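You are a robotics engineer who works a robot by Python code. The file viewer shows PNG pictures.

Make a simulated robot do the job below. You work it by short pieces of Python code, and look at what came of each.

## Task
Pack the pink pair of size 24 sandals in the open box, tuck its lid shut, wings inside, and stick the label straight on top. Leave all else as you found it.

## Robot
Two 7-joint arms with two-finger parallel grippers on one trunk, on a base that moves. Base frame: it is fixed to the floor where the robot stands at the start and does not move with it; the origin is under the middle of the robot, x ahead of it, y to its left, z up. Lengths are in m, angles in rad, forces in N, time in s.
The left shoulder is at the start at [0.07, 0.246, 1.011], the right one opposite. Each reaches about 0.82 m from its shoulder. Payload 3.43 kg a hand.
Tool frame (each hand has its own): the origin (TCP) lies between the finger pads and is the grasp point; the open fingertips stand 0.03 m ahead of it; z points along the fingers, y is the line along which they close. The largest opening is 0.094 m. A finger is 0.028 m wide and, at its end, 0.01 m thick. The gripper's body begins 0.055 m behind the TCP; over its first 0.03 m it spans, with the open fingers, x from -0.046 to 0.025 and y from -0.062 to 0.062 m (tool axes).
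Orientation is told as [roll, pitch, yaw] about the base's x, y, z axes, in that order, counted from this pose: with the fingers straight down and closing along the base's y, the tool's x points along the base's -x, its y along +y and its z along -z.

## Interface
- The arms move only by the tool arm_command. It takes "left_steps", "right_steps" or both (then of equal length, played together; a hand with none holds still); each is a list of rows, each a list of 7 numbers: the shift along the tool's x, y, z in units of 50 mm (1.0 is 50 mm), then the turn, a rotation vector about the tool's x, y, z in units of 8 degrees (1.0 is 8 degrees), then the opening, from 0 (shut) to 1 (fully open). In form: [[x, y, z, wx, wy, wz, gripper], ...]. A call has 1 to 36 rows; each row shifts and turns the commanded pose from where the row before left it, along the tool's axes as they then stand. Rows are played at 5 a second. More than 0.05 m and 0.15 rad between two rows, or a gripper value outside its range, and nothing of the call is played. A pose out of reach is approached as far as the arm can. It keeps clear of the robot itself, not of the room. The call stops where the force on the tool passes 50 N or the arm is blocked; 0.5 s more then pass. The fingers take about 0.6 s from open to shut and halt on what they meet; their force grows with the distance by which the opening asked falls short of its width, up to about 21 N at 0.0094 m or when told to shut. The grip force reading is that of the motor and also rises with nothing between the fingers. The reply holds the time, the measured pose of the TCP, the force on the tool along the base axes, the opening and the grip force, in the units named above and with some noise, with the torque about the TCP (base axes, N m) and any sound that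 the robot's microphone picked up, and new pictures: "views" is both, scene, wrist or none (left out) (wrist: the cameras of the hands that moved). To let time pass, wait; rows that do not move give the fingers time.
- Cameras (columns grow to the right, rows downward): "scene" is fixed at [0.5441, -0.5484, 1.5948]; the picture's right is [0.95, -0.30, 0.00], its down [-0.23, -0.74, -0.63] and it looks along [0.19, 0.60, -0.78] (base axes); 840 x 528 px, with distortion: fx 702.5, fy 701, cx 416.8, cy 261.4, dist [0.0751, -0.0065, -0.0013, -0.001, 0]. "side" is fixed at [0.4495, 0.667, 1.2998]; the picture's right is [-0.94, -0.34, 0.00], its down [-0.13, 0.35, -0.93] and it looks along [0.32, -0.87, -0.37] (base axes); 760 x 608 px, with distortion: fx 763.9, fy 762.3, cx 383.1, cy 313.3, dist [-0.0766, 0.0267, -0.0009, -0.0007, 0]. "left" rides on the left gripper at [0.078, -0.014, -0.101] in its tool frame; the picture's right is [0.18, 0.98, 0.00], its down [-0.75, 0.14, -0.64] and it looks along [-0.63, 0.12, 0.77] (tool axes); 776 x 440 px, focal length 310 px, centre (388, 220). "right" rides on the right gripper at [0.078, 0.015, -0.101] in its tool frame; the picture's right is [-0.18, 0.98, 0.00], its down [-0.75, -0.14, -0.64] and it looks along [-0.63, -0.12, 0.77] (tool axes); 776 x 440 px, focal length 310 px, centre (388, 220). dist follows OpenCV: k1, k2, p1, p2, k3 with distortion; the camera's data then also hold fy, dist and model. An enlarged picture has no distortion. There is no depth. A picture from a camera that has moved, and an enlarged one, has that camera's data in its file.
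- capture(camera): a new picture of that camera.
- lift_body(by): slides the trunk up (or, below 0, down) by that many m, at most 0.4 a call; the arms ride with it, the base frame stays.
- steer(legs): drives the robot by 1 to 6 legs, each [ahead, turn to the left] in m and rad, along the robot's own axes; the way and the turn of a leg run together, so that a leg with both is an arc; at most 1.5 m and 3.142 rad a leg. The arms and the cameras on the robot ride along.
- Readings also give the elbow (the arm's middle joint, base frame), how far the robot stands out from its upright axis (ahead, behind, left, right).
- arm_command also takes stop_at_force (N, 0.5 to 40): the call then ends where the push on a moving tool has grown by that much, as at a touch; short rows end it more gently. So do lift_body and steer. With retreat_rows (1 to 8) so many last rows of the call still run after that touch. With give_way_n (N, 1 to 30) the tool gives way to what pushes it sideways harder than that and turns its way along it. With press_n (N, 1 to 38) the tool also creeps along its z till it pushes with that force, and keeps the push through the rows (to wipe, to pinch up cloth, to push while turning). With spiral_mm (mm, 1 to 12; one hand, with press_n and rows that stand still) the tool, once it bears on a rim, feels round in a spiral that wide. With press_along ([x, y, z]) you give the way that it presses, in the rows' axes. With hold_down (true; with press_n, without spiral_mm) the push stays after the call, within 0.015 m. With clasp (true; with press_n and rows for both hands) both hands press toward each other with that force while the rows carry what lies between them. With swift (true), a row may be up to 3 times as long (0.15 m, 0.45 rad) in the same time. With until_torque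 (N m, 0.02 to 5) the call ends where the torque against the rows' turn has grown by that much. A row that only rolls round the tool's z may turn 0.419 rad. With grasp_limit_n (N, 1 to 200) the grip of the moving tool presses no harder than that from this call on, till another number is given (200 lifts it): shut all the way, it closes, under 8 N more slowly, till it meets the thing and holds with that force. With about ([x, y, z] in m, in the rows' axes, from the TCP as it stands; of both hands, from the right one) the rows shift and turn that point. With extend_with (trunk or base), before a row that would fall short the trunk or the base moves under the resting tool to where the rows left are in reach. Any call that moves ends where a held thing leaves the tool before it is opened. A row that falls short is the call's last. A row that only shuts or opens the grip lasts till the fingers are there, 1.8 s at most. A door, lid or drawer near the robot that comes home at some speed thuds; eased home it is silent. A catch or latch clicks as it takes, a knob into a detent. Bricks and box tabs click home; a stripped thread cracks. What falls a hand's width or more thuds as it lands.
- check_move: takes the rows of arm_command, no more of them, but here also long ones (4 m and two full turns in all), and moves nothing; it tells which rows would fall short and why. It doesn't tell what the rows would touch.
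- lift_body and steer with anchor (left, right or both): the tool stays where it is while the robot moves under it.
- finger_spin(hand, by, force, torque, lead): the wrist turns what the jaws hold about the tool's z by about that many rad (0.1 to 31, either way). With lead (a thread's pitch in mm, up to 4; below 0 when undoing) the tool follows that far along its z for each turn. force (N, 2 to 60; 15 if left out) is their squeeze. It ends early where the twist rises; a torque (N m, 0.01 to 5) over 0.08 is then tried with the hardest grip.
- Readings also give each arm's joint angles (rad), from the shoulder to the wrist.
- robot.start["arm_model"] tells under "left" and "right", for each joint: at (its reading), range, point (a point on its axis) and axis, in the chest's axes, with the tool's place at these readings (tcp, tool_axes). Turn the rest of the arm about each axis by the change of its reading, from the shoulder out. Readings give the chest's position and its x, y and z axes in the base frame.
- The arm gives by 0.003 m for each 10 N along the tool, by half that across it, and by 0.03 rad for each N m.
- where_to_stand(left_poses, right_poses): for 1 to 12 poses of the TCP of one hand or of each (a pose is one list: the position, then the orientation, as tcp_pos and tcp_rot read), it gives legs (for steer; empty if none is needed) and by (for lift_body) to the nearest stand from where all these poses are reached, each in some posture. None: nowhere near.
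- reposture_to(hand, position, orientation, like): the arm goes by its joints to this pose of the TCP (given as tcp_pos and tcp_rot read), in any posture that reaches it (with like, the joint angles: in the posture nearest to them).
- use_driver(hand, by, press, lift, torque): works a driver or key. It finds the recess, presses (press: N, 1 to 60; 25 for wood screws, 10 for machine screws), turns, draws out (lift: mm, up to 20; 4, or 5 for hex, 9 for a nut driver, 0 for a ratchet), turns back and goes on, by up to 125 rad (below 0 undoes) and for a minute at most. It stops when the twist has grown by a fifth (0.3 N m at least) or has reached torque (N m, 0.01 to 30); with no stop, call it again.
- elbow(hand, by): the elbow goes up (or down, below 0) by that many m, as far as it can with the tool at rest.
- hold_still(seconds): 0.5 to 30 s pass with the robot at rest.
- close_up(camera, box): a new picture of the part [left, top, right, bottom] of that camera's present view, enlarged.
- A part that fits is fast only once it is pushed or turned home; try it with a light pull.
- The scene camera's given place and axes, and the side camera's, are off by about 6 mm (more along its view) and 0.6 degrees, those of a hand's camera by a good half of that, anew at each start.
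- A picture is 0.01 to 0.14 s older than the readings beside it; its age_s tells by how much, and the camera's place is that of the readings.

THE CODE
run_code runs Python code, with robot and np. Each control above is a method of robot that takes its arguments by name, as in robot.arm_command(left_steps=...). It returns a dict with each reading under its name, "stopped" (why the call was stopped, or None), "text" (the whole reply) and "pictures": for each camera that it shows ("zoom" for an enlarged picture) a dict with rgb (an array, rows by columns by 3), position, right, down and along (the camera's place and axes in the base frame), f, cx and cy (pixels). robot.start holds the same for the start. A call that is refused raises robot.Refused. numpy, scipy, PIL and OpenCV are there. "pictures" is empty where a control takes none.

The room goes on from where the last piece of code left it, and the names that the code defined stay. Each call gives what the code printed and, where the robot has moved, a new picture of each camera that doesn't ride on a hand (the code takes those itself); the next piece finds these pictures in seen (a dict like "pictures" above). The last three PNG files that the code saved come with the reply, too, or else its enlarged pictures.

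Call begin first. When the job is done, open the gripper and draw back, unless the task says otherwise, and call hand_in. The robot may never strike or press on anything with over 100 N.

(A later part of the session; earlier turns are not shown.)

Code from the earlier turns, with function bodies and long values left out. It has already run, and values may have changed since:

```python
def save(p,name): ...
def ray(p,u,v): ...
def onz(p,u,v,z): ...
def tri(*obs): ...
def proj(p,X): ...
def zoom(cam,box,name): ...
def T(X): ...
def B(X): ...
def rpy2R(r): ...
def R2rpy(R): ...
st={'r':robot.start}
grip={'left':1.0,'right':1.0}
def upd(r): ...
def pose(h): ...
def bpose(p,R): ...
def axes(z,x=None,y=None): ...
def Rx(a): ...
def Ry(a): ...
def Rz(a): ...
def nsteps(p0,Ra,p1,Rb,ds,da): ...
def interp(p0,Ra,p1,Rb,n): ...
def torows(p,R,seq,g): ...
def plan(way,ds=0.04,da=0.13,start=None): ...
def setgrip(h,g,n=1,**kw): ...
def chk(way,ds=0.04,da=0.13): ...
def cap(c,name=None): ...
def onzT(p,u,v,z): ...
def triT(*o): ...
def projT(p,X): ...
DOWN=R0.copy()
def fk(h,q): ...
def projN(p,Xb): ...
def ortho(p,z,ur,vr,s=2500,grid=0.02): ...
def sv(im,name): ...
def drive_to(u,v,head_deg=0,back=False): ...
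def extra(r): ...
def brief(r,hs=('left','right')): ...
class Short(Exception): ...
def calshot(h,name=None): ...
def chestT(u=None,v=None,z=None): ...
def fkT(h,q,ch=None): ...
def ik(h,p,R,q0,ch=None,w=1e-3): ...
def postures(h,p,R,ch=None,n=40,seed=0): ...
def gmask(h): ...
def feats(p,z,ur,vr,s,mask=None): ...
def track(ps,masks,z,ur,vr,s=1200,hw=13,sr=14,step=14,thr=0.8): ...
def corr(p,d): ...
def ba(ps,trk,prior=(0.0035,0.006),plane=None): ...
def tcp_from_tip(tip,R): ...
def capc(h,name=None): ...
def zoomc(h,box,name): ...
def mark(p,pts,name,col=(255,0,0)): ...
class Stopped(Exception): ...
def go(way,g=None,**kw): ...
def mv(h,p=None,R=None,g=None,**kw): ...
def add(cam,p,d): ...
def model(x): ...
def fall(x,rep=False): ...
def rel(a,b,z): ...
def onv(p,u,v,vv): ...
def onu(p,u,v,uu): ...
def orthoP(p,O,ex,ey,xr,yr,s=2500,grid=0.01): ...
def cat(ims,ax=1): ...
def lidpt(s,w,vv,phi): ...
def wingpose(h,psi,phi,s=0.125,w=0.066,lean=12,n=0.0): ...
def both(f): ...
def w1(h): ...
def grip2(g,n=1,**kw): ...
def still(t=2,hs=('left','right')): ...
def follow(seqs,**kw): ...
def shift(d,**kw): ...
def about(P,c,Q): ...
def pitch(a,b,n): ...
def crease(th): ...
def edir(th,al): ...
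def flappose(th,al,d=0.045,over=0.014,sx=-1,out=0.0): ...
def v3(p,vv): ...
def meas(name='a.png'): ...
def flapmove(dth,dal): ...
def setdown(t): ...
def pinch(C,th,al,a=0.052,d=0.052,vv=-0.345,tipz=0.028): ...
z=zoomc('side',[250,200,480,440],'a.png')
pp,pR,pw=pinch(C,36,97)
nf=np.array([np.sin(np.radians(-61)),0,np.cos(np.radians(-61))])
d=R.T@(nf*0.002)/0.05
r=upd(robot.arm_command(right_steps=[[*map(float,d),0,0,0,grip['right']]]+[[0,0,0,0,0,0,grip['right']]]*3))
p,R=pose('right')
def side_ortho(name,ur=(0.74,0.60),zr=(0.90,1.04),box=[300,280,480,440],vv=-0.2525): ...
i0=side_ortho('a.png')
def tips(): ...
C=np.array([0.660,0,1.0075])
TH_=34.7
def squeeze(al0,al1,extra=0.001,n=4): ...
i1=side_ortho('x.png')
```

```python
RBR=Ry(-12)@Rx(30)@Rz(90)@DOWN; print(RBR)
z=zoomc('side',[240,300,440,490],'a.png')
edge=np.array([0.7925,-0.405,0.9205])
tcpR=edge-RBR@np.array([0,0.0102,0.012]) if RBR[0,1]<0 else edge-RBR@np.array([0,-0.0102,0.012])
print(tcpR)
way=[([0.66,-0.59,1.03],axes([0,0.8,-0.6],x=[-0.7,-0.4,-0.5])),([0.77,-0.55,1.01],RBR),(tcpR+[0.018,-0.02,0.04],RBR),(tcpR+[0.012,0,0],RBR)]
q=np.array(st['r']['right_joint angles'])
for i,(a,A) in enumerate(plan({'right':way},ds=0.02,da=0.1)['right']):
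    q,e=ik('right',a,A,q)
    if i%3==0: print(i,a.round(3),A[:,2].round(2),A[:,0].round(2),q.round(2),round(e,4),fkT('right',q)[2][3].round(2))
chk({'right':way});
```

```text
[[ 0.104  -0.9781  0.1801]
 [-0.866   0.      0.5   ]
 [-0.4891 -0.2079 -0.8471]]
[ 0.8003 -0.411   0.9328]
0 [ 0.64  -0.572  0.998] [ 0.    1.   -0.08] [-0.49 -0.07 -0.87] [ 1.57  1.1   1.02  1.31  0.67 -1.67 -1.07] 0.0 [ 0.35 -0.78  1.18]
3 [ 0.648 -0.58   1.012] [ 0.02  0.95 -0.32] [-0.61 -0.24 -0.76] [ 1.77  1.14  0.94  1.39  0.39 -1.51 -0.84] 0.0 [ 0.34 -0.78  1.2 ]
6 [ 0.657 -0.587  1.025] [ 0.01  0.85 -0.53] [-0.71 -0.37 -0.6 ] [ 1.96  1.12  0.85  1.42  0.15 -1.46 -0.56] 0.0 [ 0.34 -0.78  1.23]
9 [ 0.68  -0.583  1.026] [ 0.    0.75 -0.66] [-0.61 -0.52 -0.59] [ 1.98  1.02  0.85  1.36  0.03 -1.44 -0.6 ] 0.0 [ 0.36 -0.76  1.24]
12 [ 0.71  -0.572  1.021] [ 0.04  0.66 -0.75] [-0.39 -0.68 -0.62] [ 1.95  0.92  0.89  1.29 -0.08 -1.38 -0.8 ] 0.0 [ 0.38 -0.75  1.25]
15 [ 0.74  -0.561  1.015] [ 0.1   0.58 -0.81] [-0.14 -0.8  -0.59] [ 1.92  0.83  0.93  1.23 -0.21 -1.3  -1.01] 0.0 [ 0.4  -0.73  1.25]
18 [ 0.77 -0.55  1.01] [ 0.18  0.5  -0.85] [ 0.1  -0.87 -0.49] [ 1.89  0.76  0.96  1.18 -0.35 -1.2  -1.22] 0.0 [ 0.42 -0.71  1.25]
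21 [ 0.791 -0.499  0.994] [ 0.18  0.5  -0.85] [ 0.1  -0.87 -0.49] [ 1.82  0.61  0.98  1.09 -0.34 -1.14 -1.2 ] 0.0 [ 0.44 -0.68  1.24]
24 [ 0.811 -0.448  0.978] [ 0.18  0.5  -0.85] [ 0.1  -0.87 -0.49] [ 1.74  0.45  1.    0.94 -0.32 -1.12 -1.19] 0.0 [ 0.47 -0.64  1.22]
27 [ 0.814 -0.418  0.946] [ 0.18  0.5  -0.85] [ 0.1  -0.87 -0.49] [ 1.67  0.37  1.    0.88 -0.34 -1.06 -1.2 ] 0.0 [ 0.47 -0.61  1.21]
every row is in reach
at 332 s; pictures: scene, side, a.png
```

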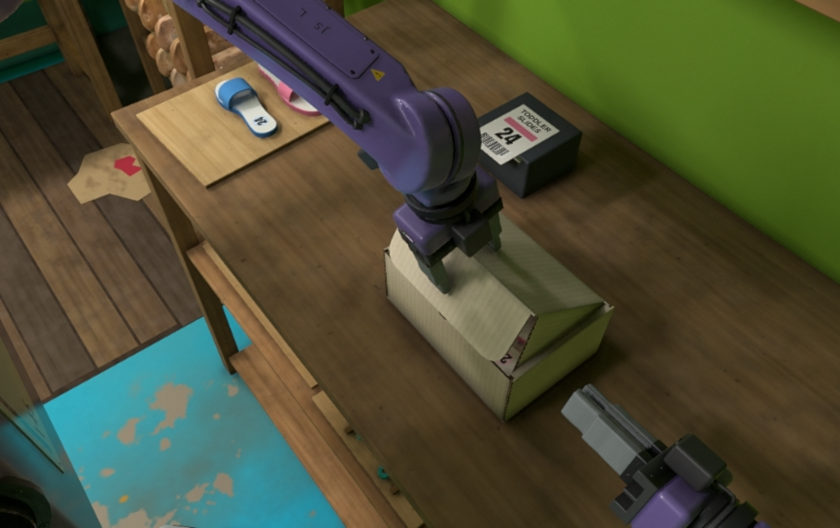

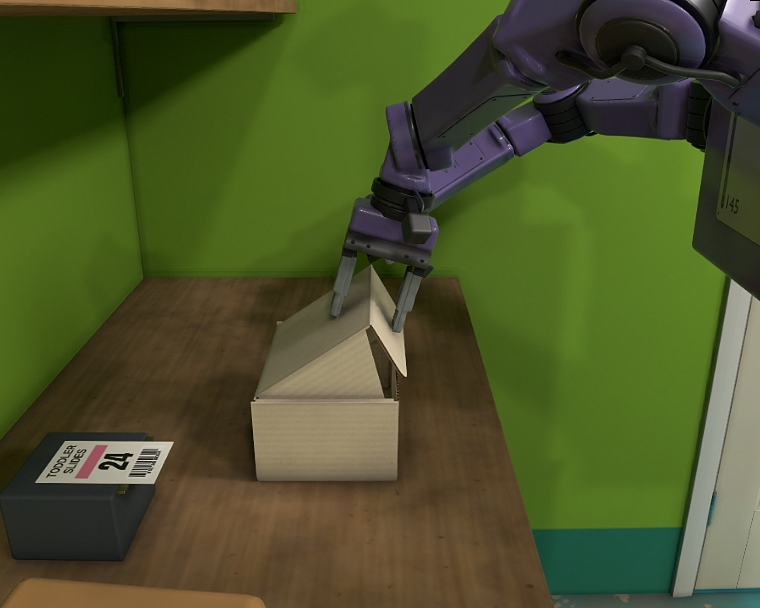

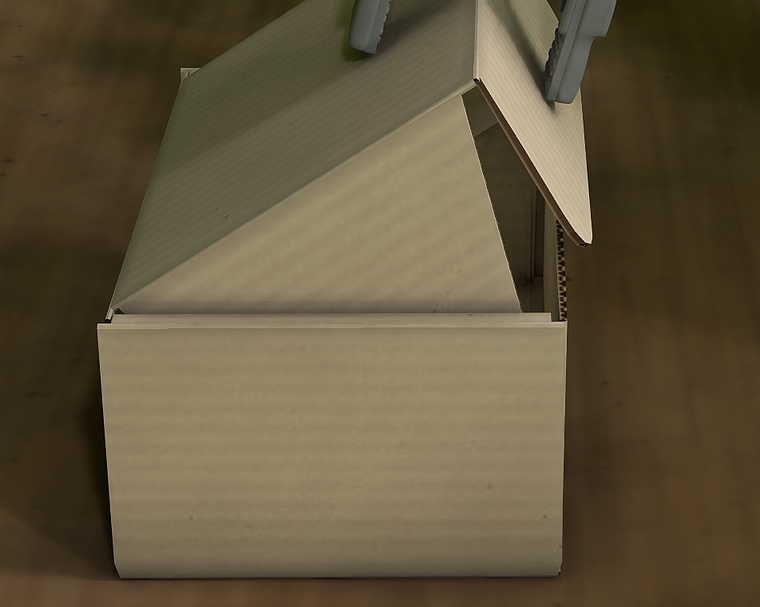

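```python
print(onv(z,97,323,-0.239),onv(z,181,69,-0.470),onv(z,567,322,-0.239))
edge=np.array([0.7925,-0.355,0.9205])
tcpR=edge-RBR@np.array([0,0.0102,0.012])
way=[([0.66,-0.59,1.03],axes([0,0.8,-0.6],x=[-0.7,-0.4,-0.5])),([0.78,-0.55,1.01],RBR),(tcpR+[0.018,-0.04,0.04],RBR),(tcpR+[0.012,0,0],RBR)]
go({'right':way},g=0.0,ds=0.02,da=0.1,grasp_limit_n=10)
zoom('side',[220,230,440,490],'a.png'); zoom('scene',[480,180,680,360],'b.png'); cap('right','c.png');
```

```text
[ 0.7913 -0.239   0.922 ] [ 0.7927 -0.47    0.9211] [ 0.6337 -0.239   0.9224]
t 338.6 stopped: None [] chest z 1.1923
  right p [ 0.8139 -0.363   0.9339] z [ 0.18   0.502 -0.846] x [ 0.1   -0.865 -0.492] F [-0.3  0.7  0.4] M [-0.03  0.   -0.02] w 0.0004 gf 0.0 elb [ 0.48 -0.58  1.2 ]
at 339 s; pictures: scene, side, a.png, b.png, c.png
```

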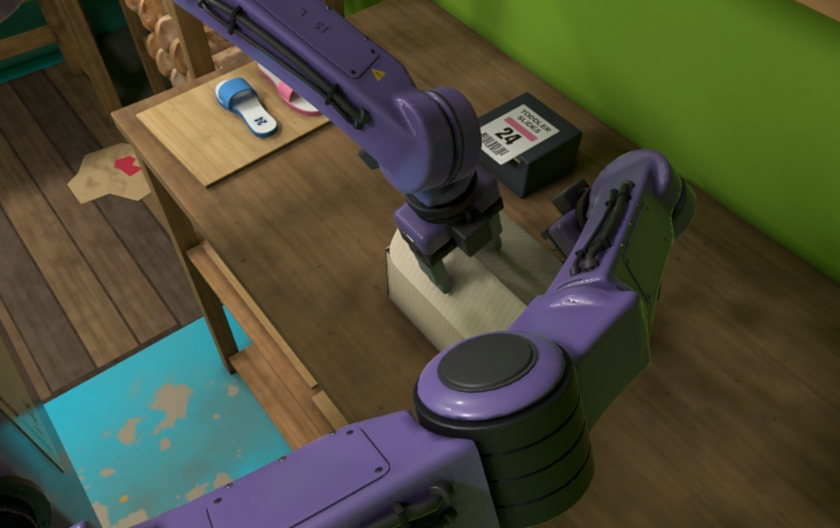

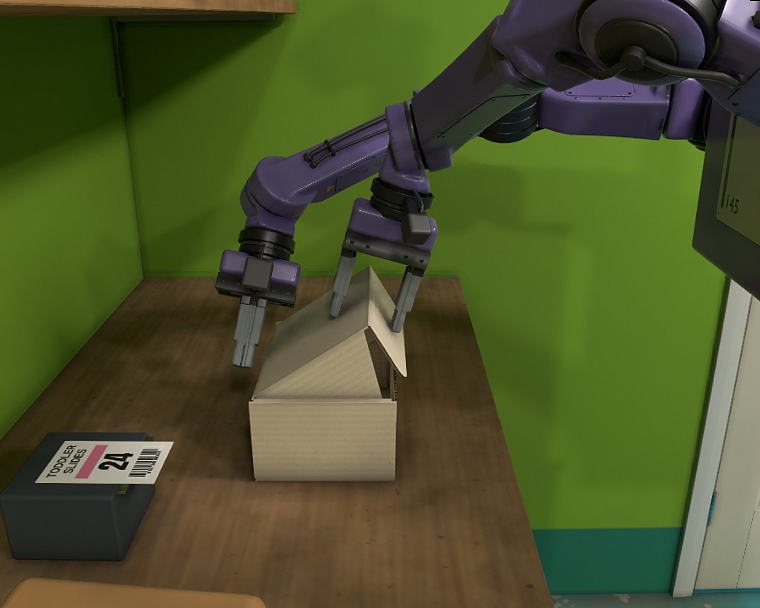

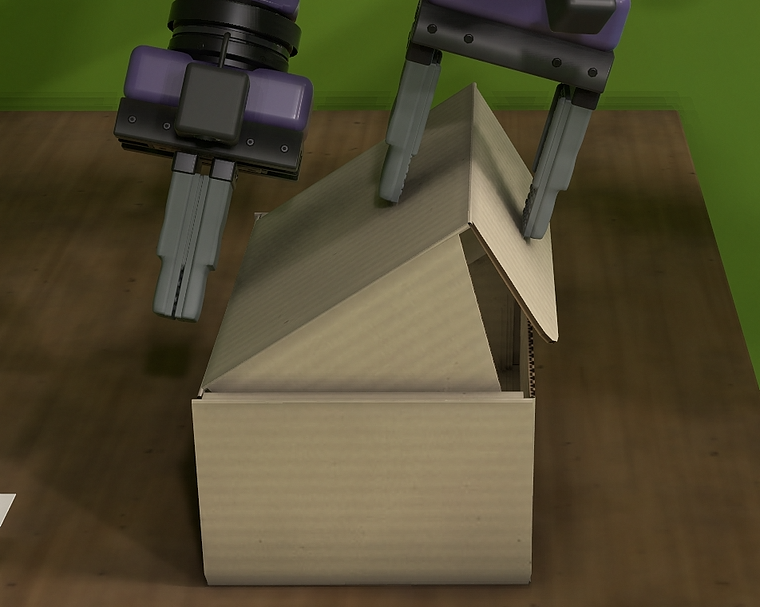

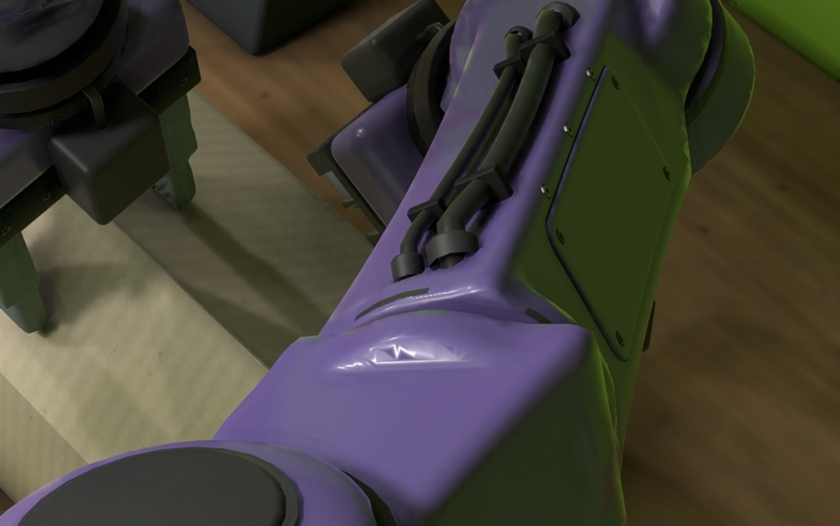

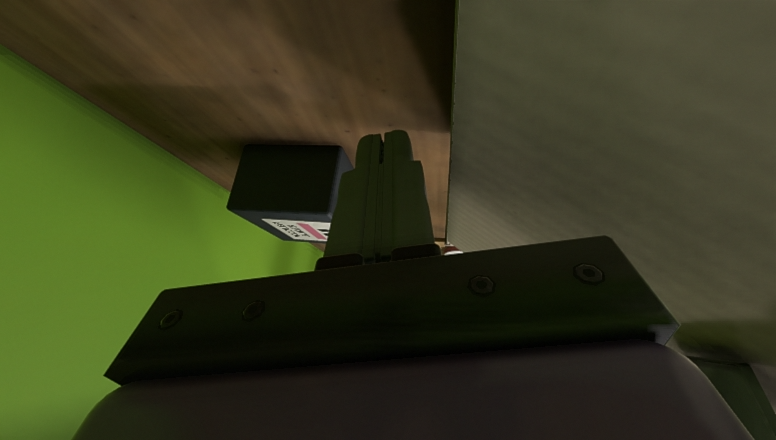

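```python
i0=side_ortho('x.png')
r=mv('right',tcpR+[0.005,0,0.001],RBR,ds=0.003)
r=mv('right',tcpR+[-0.001,0,0.001],RBR,ds=0.001); still(1)
i1=side_ortho('x.png')
print(tips())
sv(cat([i0,i1]),'b.png'); zoom('side',[220,230,440,490],'a.png');
```

```text
t 339.6 stopped: None [] chest z 1.1923
  right p [ 0.8042 -0.3586  0.9334] z [ 0.179  0.504 -0.845] x [ 0.1   -0.864 -0.494] F [-0.6  0.5  0.4] M [0.02 0.   0.04] w 0.0004 gf 0.1 elb [ 0.48 -0.58  1.2 ]
t 341.2 stopped: None [] chest z 1.1923
  right p [ 0.8    -0.361   0.9342] z [ 0.179  0.494 -0.851] x [ 0.108 -0.869 -0.482] F [1.2 0.6 0.6] M [ 0.02 -0.02  0.04] w 0.0003 gf 0.0 elb [ 0.48 -0.59  1.21]
   mean left F [-1.42  0.2   1.8 ] M [-0.005  0.044 -0.01 ] p [ 0.6624 -0.344   0.9998]
   mean right F [ 1.68  0.24 -0.1 ] M [-0.003  0.022  0.03 ] p [ 0.7997 -0.361   0.9341]
(array([ 0.7004, -0.3441,  0.9815]), array([ 0.6398, -0.344 ,  0.9643]))
at 342 s; pictures: scene, side, x.png, b.png, a.png
```

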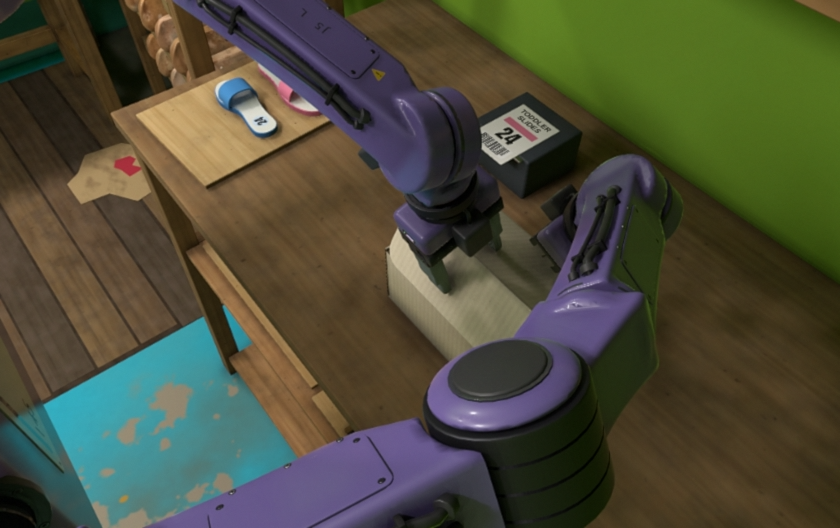

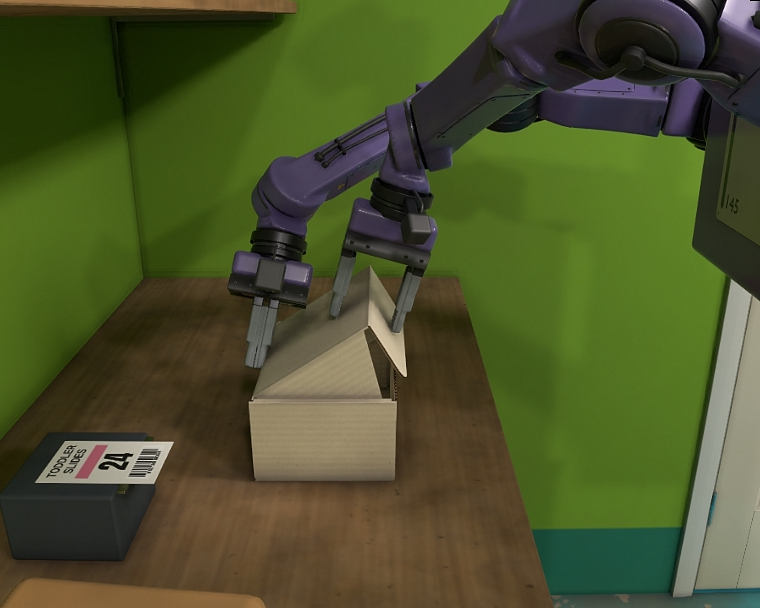

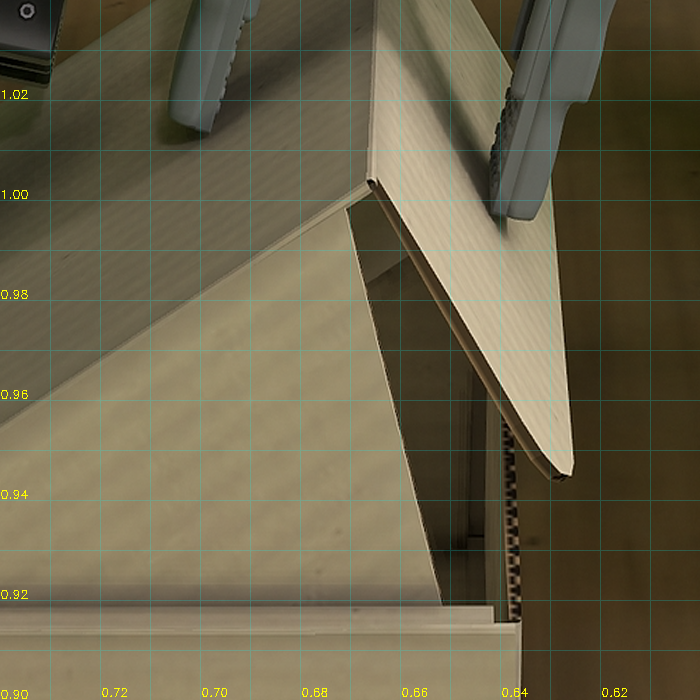

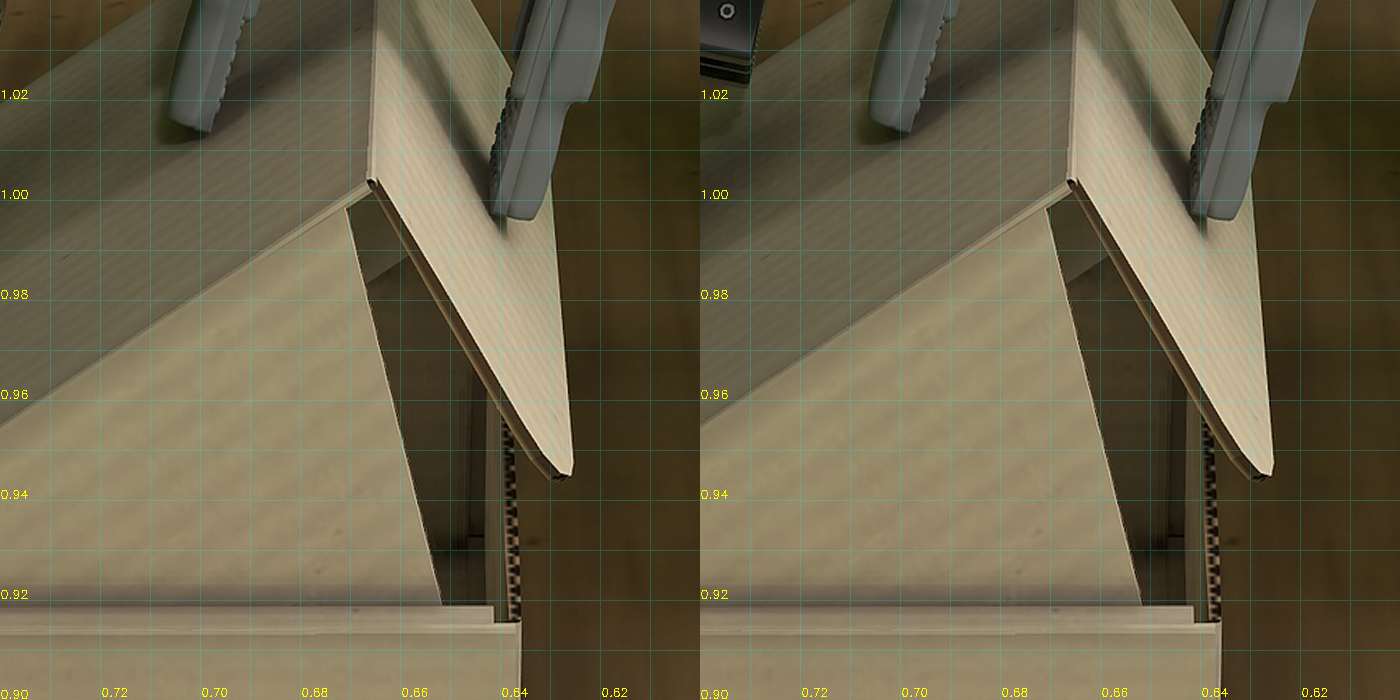

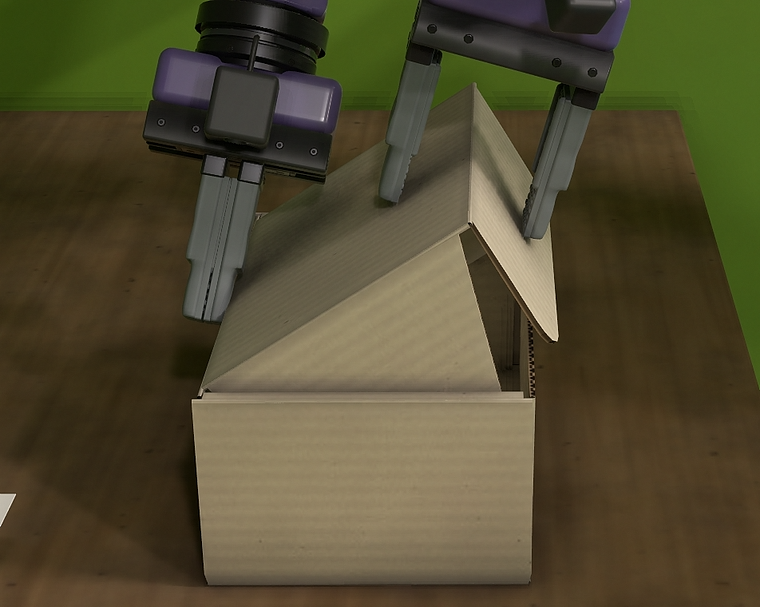

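```python
shift({'left':[0.004,0,0.0005]}); still(1)
i0=side_ortho('x.png',ur=(0.72,0.61)); print(tips())
shift({'left':[0.004,0,0.0005]}); still(1)
i1=side_ortho('x.png',ur=(0.72,0.61)); print(tips())
sv(cat([i0,i1]),'b.png')
```

```text
t 343.1 stopped: None [] chest z 1.1923
  left p [ 0.6653 -0.3453  1.0006] z [ 0.27  -0.001 -0.963] x [0.003 1.    0.   ] F [-1.2  0.1  0.2] M [-0.01  0.11  0.  ] w 0.0632 gf 0.5 elb [ 0.46 -0.07  1.32]
   mean left F [-2.38 -0.41  1.1 ] M [0.006 0.104 0.02 ] p [ 0.6665 -0.3444  0.9998]
   mean right F [ 1.64 -0.17  0.9 ] M [ 0.003  0.009 -0.02 ] p [ 0.7996 -0.361   0.9342]
(array([ 0.7046, -0.3445,  0.9815]), array([ 0.6438, -0.3444,  0.9642]))
t 344.9 stopped: None [] chest z 1.1923
  left p [ 0.6702 -0.3448  1.0004] z [ 0.271 -0.002 -0.963] x [ 0.002  1.    -0.001] F [-2.2 -0.9  1.1] M [-0.04  0.13  0.01] w 0.0633 gf 1.4 elb [ 0.46 -0.07  1.31]
   mean left F [-2.59 -0.97  0.8 ] M [-0.022  0.115  0.03 ] p [ 0.6703 -0.3448  1.0004]
   mean right F [ 2.76 -0.9   1.3 ] M [-0.001 -0.032  0.03 ] p [ 0.7996 -0.361   0.9342]
(array([ 0.7083, -0.3449,  0.982 ]), array([ 0.6475, -0.3448,  0.9649]))
at 346 s; pictures: scene, side, x.png, b.png
```

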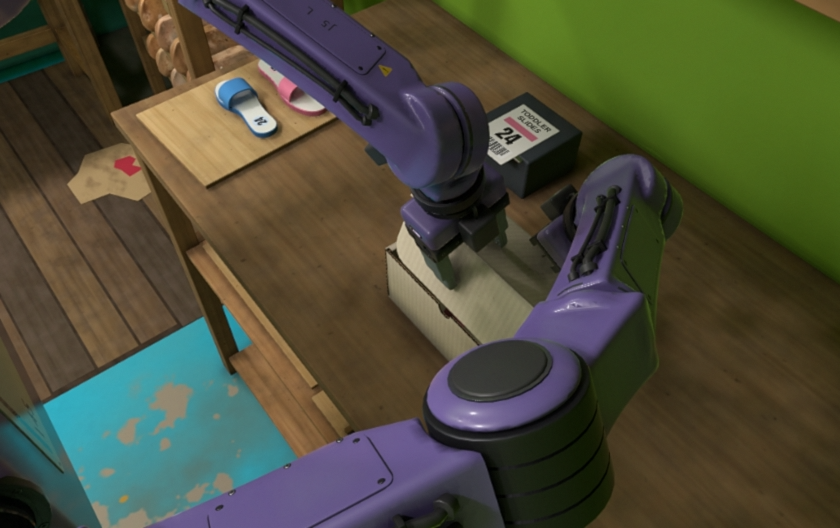

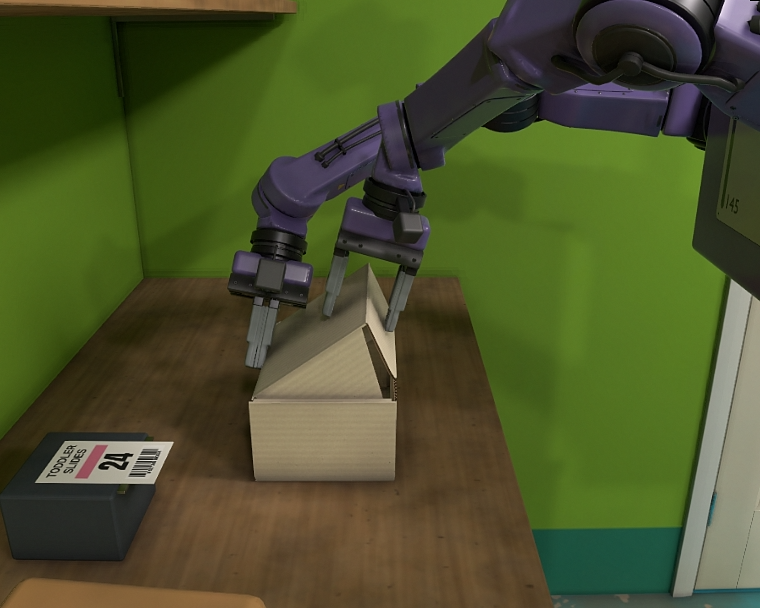

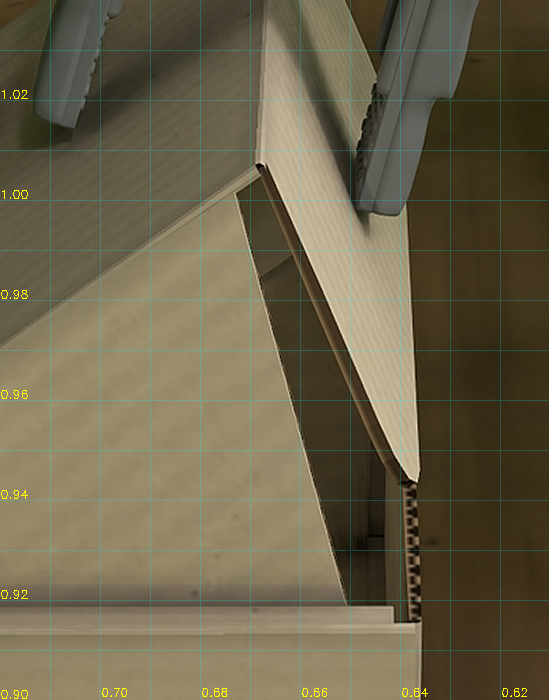

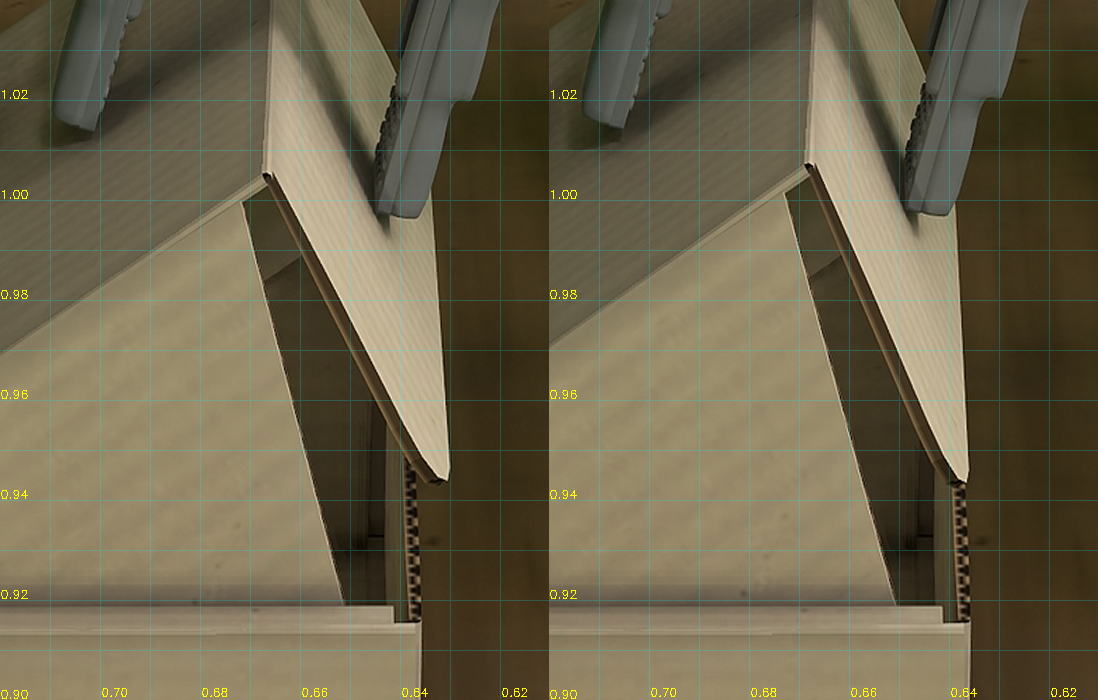

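```python
shift({'left':[0.003,0,-0.001]}); still(0.5,['left'])
shift({'left':[0.003,0,-0.001]}); still(1)
i0=side_ortho('a.png',ur=(0.72,0.61)); print(tips())
zoom('scene',[370,220,530,380],'b.png'); cap('left','c.png');
```

```text
t 346.8 stopped: None [] chest z 1.1923
  left p [ 0.6736 -0.344   0.9989] z [ 0.271 -0.002 -0.963] x [ 0.002  1.    -0.001] F [-3.  -0.4  2.7] M [0.01 0.1  0.03] w 0.0632 gf 1.0 elb [ 0.46 -0.07  1.31]
   mean left F [-3.56  0.45  1.7 ] M [-0.001  0.085 -0.01 ] p [ 0.6739 -0.344   0.9987]
t 347.9 stopped: None [] chest z 1.1923
  left p [ 0.6753 -0.3444  0.9985] z [ 0.271 -0.002 -0.963] x [ 0.002  1.    -0.001] F [-3.3  0.5  1.2] M [-0.02  0.12 -0.01] w 0.0633 gf 1.6 elb [ 0.47 -0.08  1.31]
   mean left F [-3.15  0.41  2.4 ] M [ 0.016  0.101 -0.01 ] p [ 0.6754 -0.3445  0.9986]
   mean right F [ 2.37 -0.23  0.8 ] M [-0.017 -0.047  0.04 ] p [ 0.7996 -0.361   0.9343]
(array([ 0.7134, -0.3446,  0.9802]), array([ 0.6525, -0.3445,  0.9631]))
at 349 s; pictures: scene, side, a.png, b.png, c.png
```

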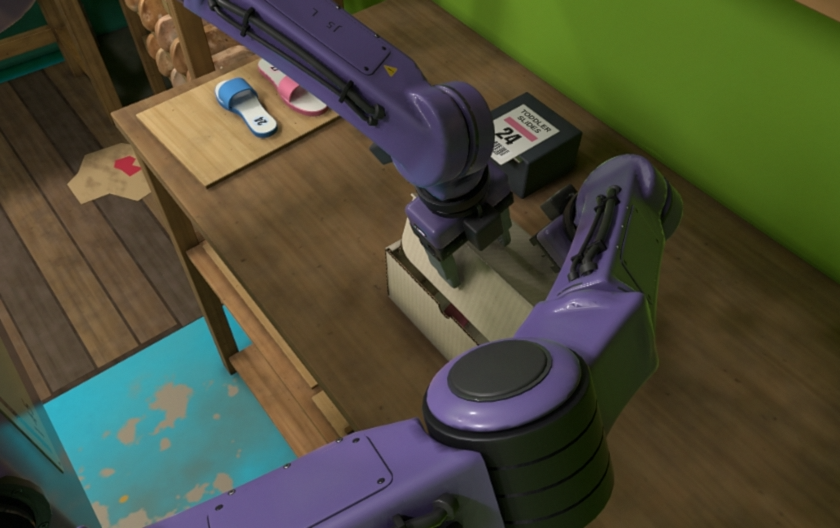

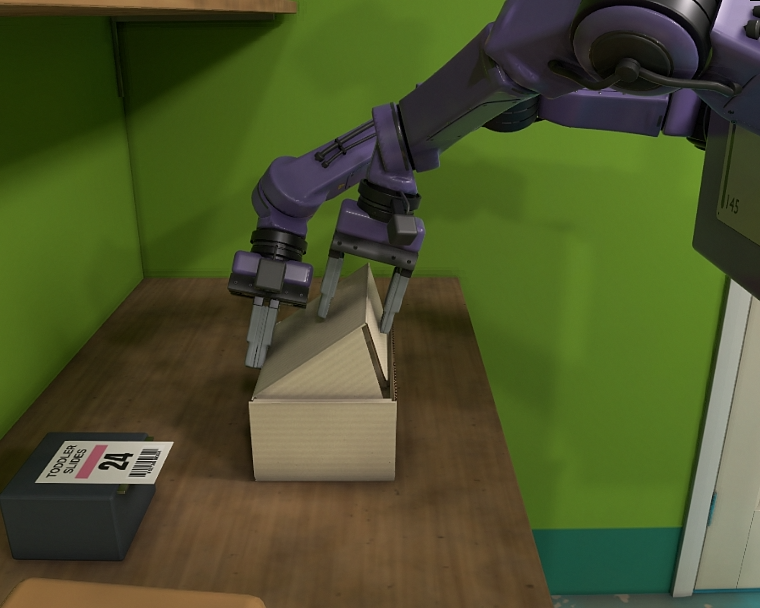

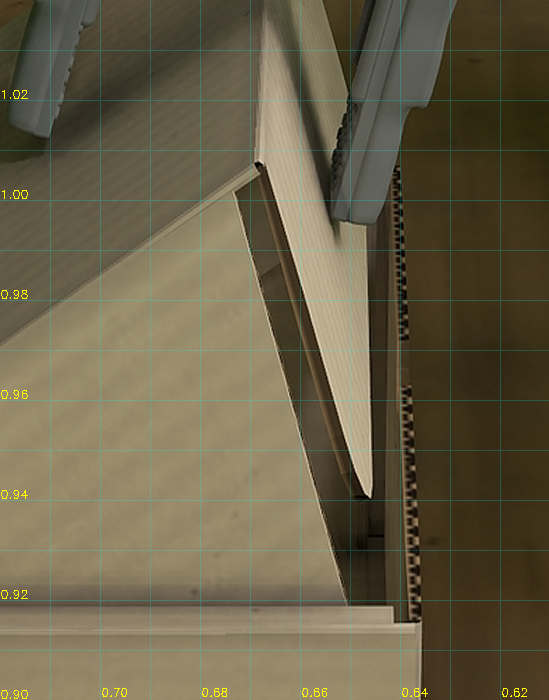

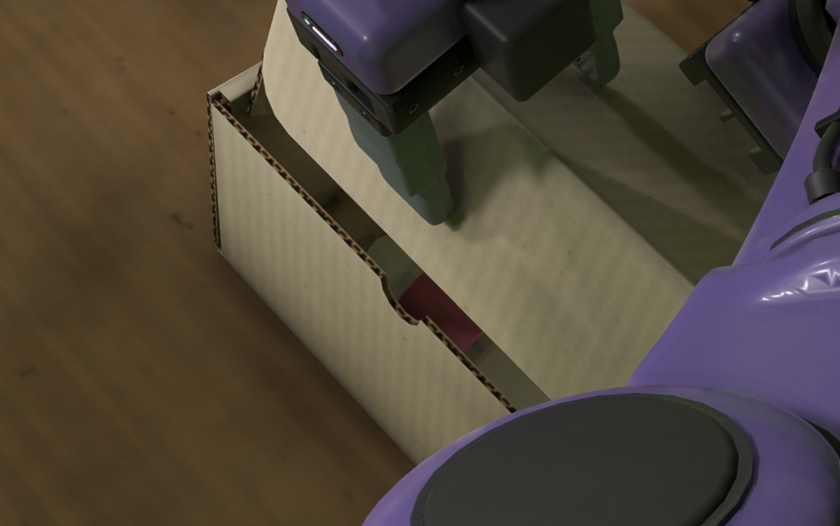

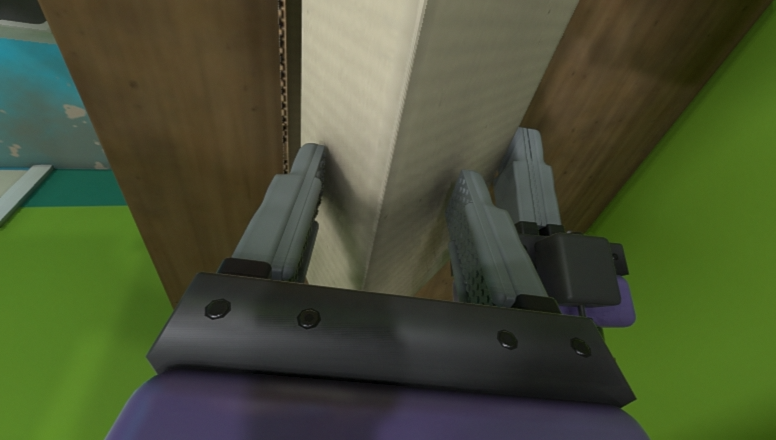

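```python
shift({'left':[-0.0013,0,-0.0045]})
HG=np.array([0.7905,0,0.920]); PL=pose('left')
follow({'left':[about(PL,HG,Ry(-a)) for a in np.linspace(0,4,5)]}); still(1)
i0=side_ortho('x.png',ur=(0.72,0.61))
r=st['r']
if np.linalg.norm(r['left_force'])<8:
    follow({'left':[about(PL,HG,Ry(-a)) for a in np.linspace(4,9,6)]}); still(1)
i1=side_ortho('x.png',ur=(0.72,0.61)); print(tips())
sv(cat([i0,i1]),'a.png'); zoom('scene',[370,220,530,380],'b.png'); cap('left','c.png');
```

```text
t 349.7 stopped: None [] chest z 1.1923
  left p [ 0.6752 -0.3454  0.9952] z [ 0.271 -0.002 -0.963] x [ 0.002  1.    -0.001] F [-2.   0.5  2.4] M [0.03 0.13 0.01] w 0.0632 gf 0.8 elb [ 0.47 -0.08  1.31]
t 350.8 stopped: None [] chest z 1.1912
  left p [ 0.6713 -0.3447  0.9884] z [ 0.342 -0.006 -0.94 ] x [ 0.002  1.    -0.006] F [-1.7  0.7  1.7] M [ 0.02  0.12 -0.01] w 0.063 gf 0.4 elb [ 0.46 -0.08  1.32]
   err left [1.1 0.7 1.4] [-0.3 -0.3  0. ]
   mean left F [-2.3   0.41  1.8 ] M [0.003 0.095 0.01 ] p [ 0.6697 -0.3434  0.9866]
   mean right F [ 1.1  -0.19  0.9 ] M [-0.021  0.029  0.01 ] p [ 0.7991 -0.3606  0.9333]
t 353.3 stopped: None [] chest z 1.1912
  left p [ 0.6647 -0.3442  0.9748] z [ 0.426 -0.004 -0.905] x [ 0.002  1.    -0.003] F [-0.7  0.7  1.3] M [ 0.02  0.   -0.03] w 0.0634 gf 1.8 elb [ 0.45 -0.09  1.33]
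   err left [-0.2  1.2 -1.4] [-0.13 -0.51  0.01]
   mean left F [-1.35  1.56  1.8 ] M [-0.015  0.016  0.02 ] p [ 0.6647 -0.3442  0.9748]
   mean right F [-0.59 -0.74  0.3 ] M [-0.006  0.013 -0.03 ] p [ 0.7991 -0.3606  0.9333]
(array([ 0.7052, -0.3444,  0.963 ]), array([ 0.6481, -0.3443,  0.936 ]))
at 354 s; pictures: scene, side, a.png, b.png, c.png
```

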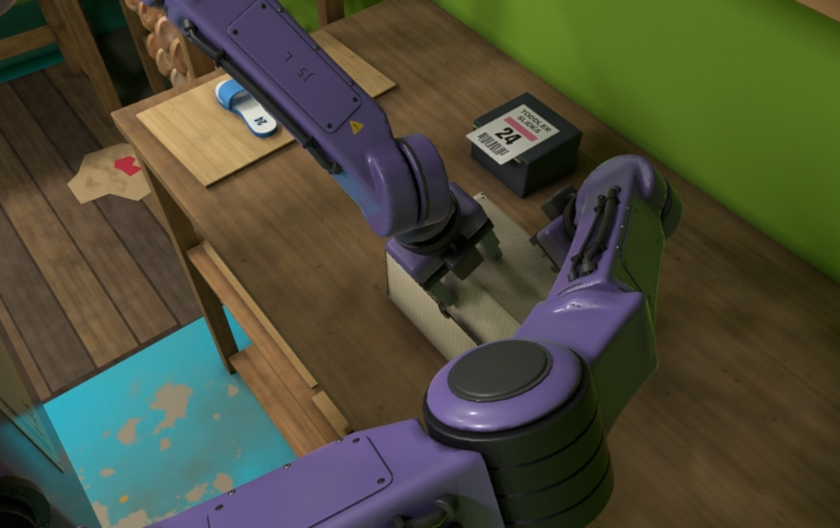

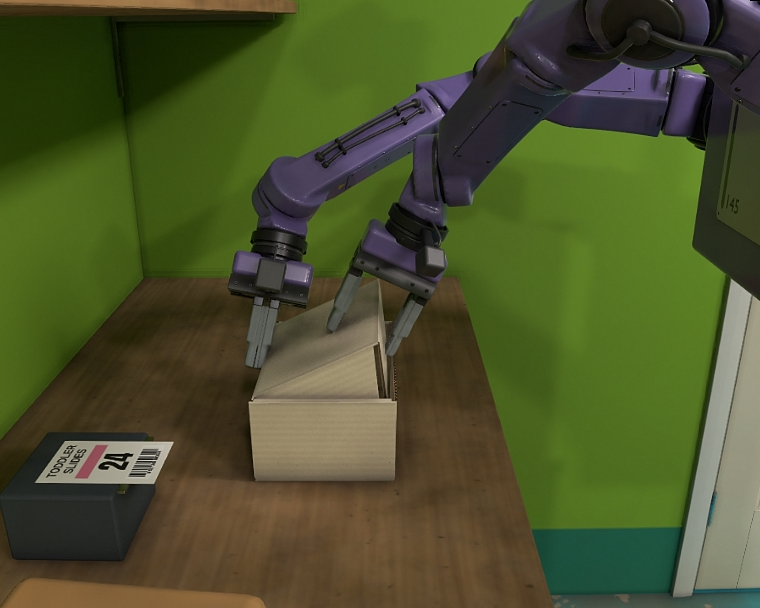

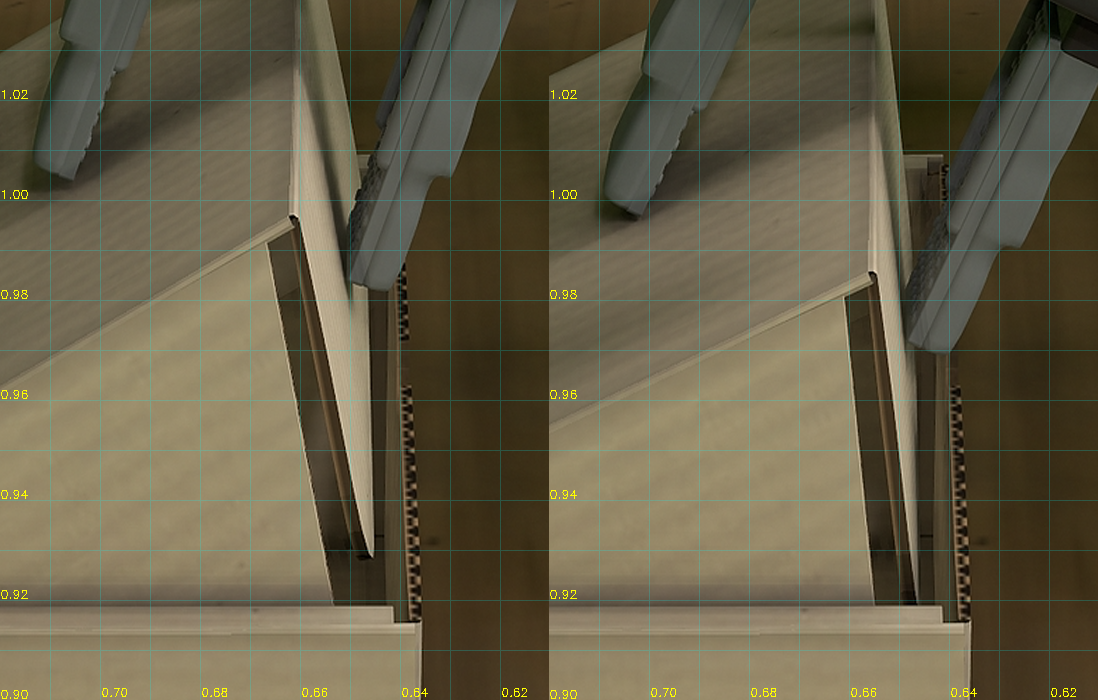

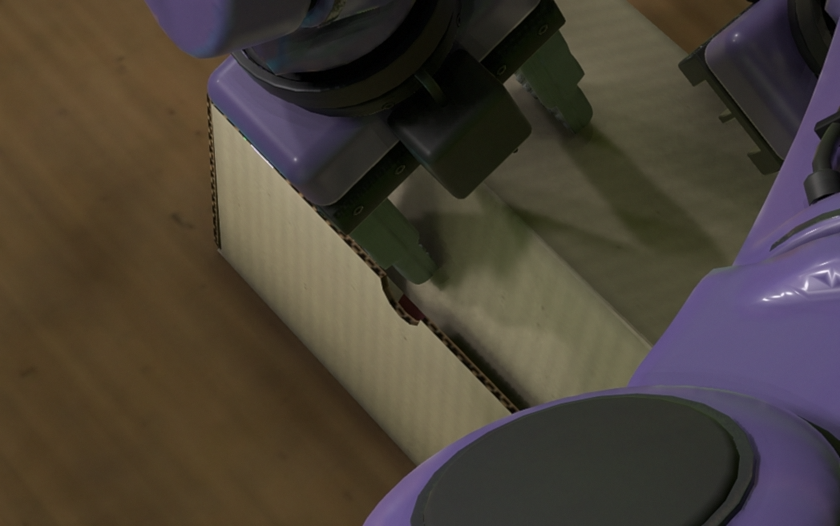

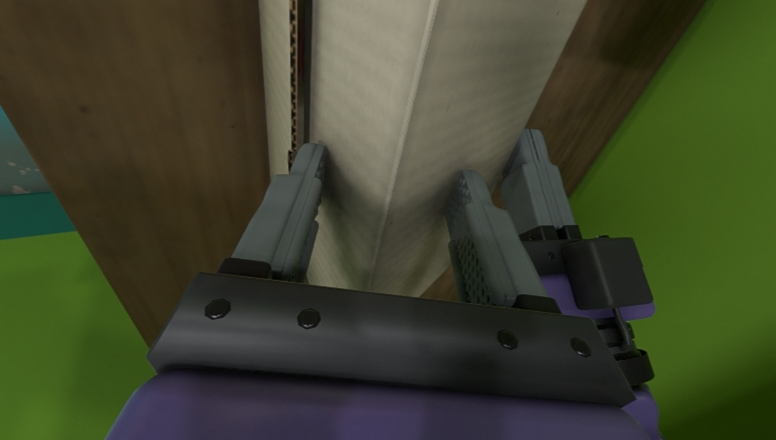

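```python
go({'right':[(tcpR+[0.015,0,0.003],RBR),(tcpR+[0.018,-0.05,0.05],RBR),([0.76,-0.56,1.02],RBR),([0.62,-0.62,1.05],Rz(45)@DOWN)]},ds=0.02,da=0.1)
A_,B_=tips(); PL=pose('left')
follow({'left':[about(PL,A_,Ry(a)) for a in np.linspace(0,33,14)]}); still(1,['left'])
side_ortho('a.png',ur=(0.74,0.61)); print(tips()); zoom('scene',[370,180,630,430],'b.png');
```

```text
t 359.9 stopped: None [] chest z 1.1911
  right p [ 0.617  -0.6209  1.0509] z [ 0.005  0.001 -1.   ] x [-0.711 -0.703 -0.004] F [0.1 0.4 0.5] M [ 0.01  0.01 -0.01] w 0.0004 gf 0.0 elb [ 0.32 -0.74  1.35]
t 363.2 stopped: None [] chest z 1.1915
  left p [ 0.6788 -0.3446  0.9958] z [-0.143 -0.002 -0.99 ] x [-0.001  1.    -0.002] F [ 0.3 -0.5 -0.6] M [ 0.03 -0.01 -0.02] w 0.0626 gf 0.0 elb [ 0.48 -0.1   1.25]
   err left [ 0.9 -0.4  0.5] [0.17 0.52 0.07]
   mean left F [-0.98 -0.07 -0.1 ] M [-0.003 -0.009  0.01 ] p [ 0.679  -0.3443  0.9959]
(array([ 0.7061, -0.3444,  0.9638]), array([ 0.6441, -0.3445,  0.9726]))
at 364 s; pictures: scene, side, x.png, a.png, b.png
```

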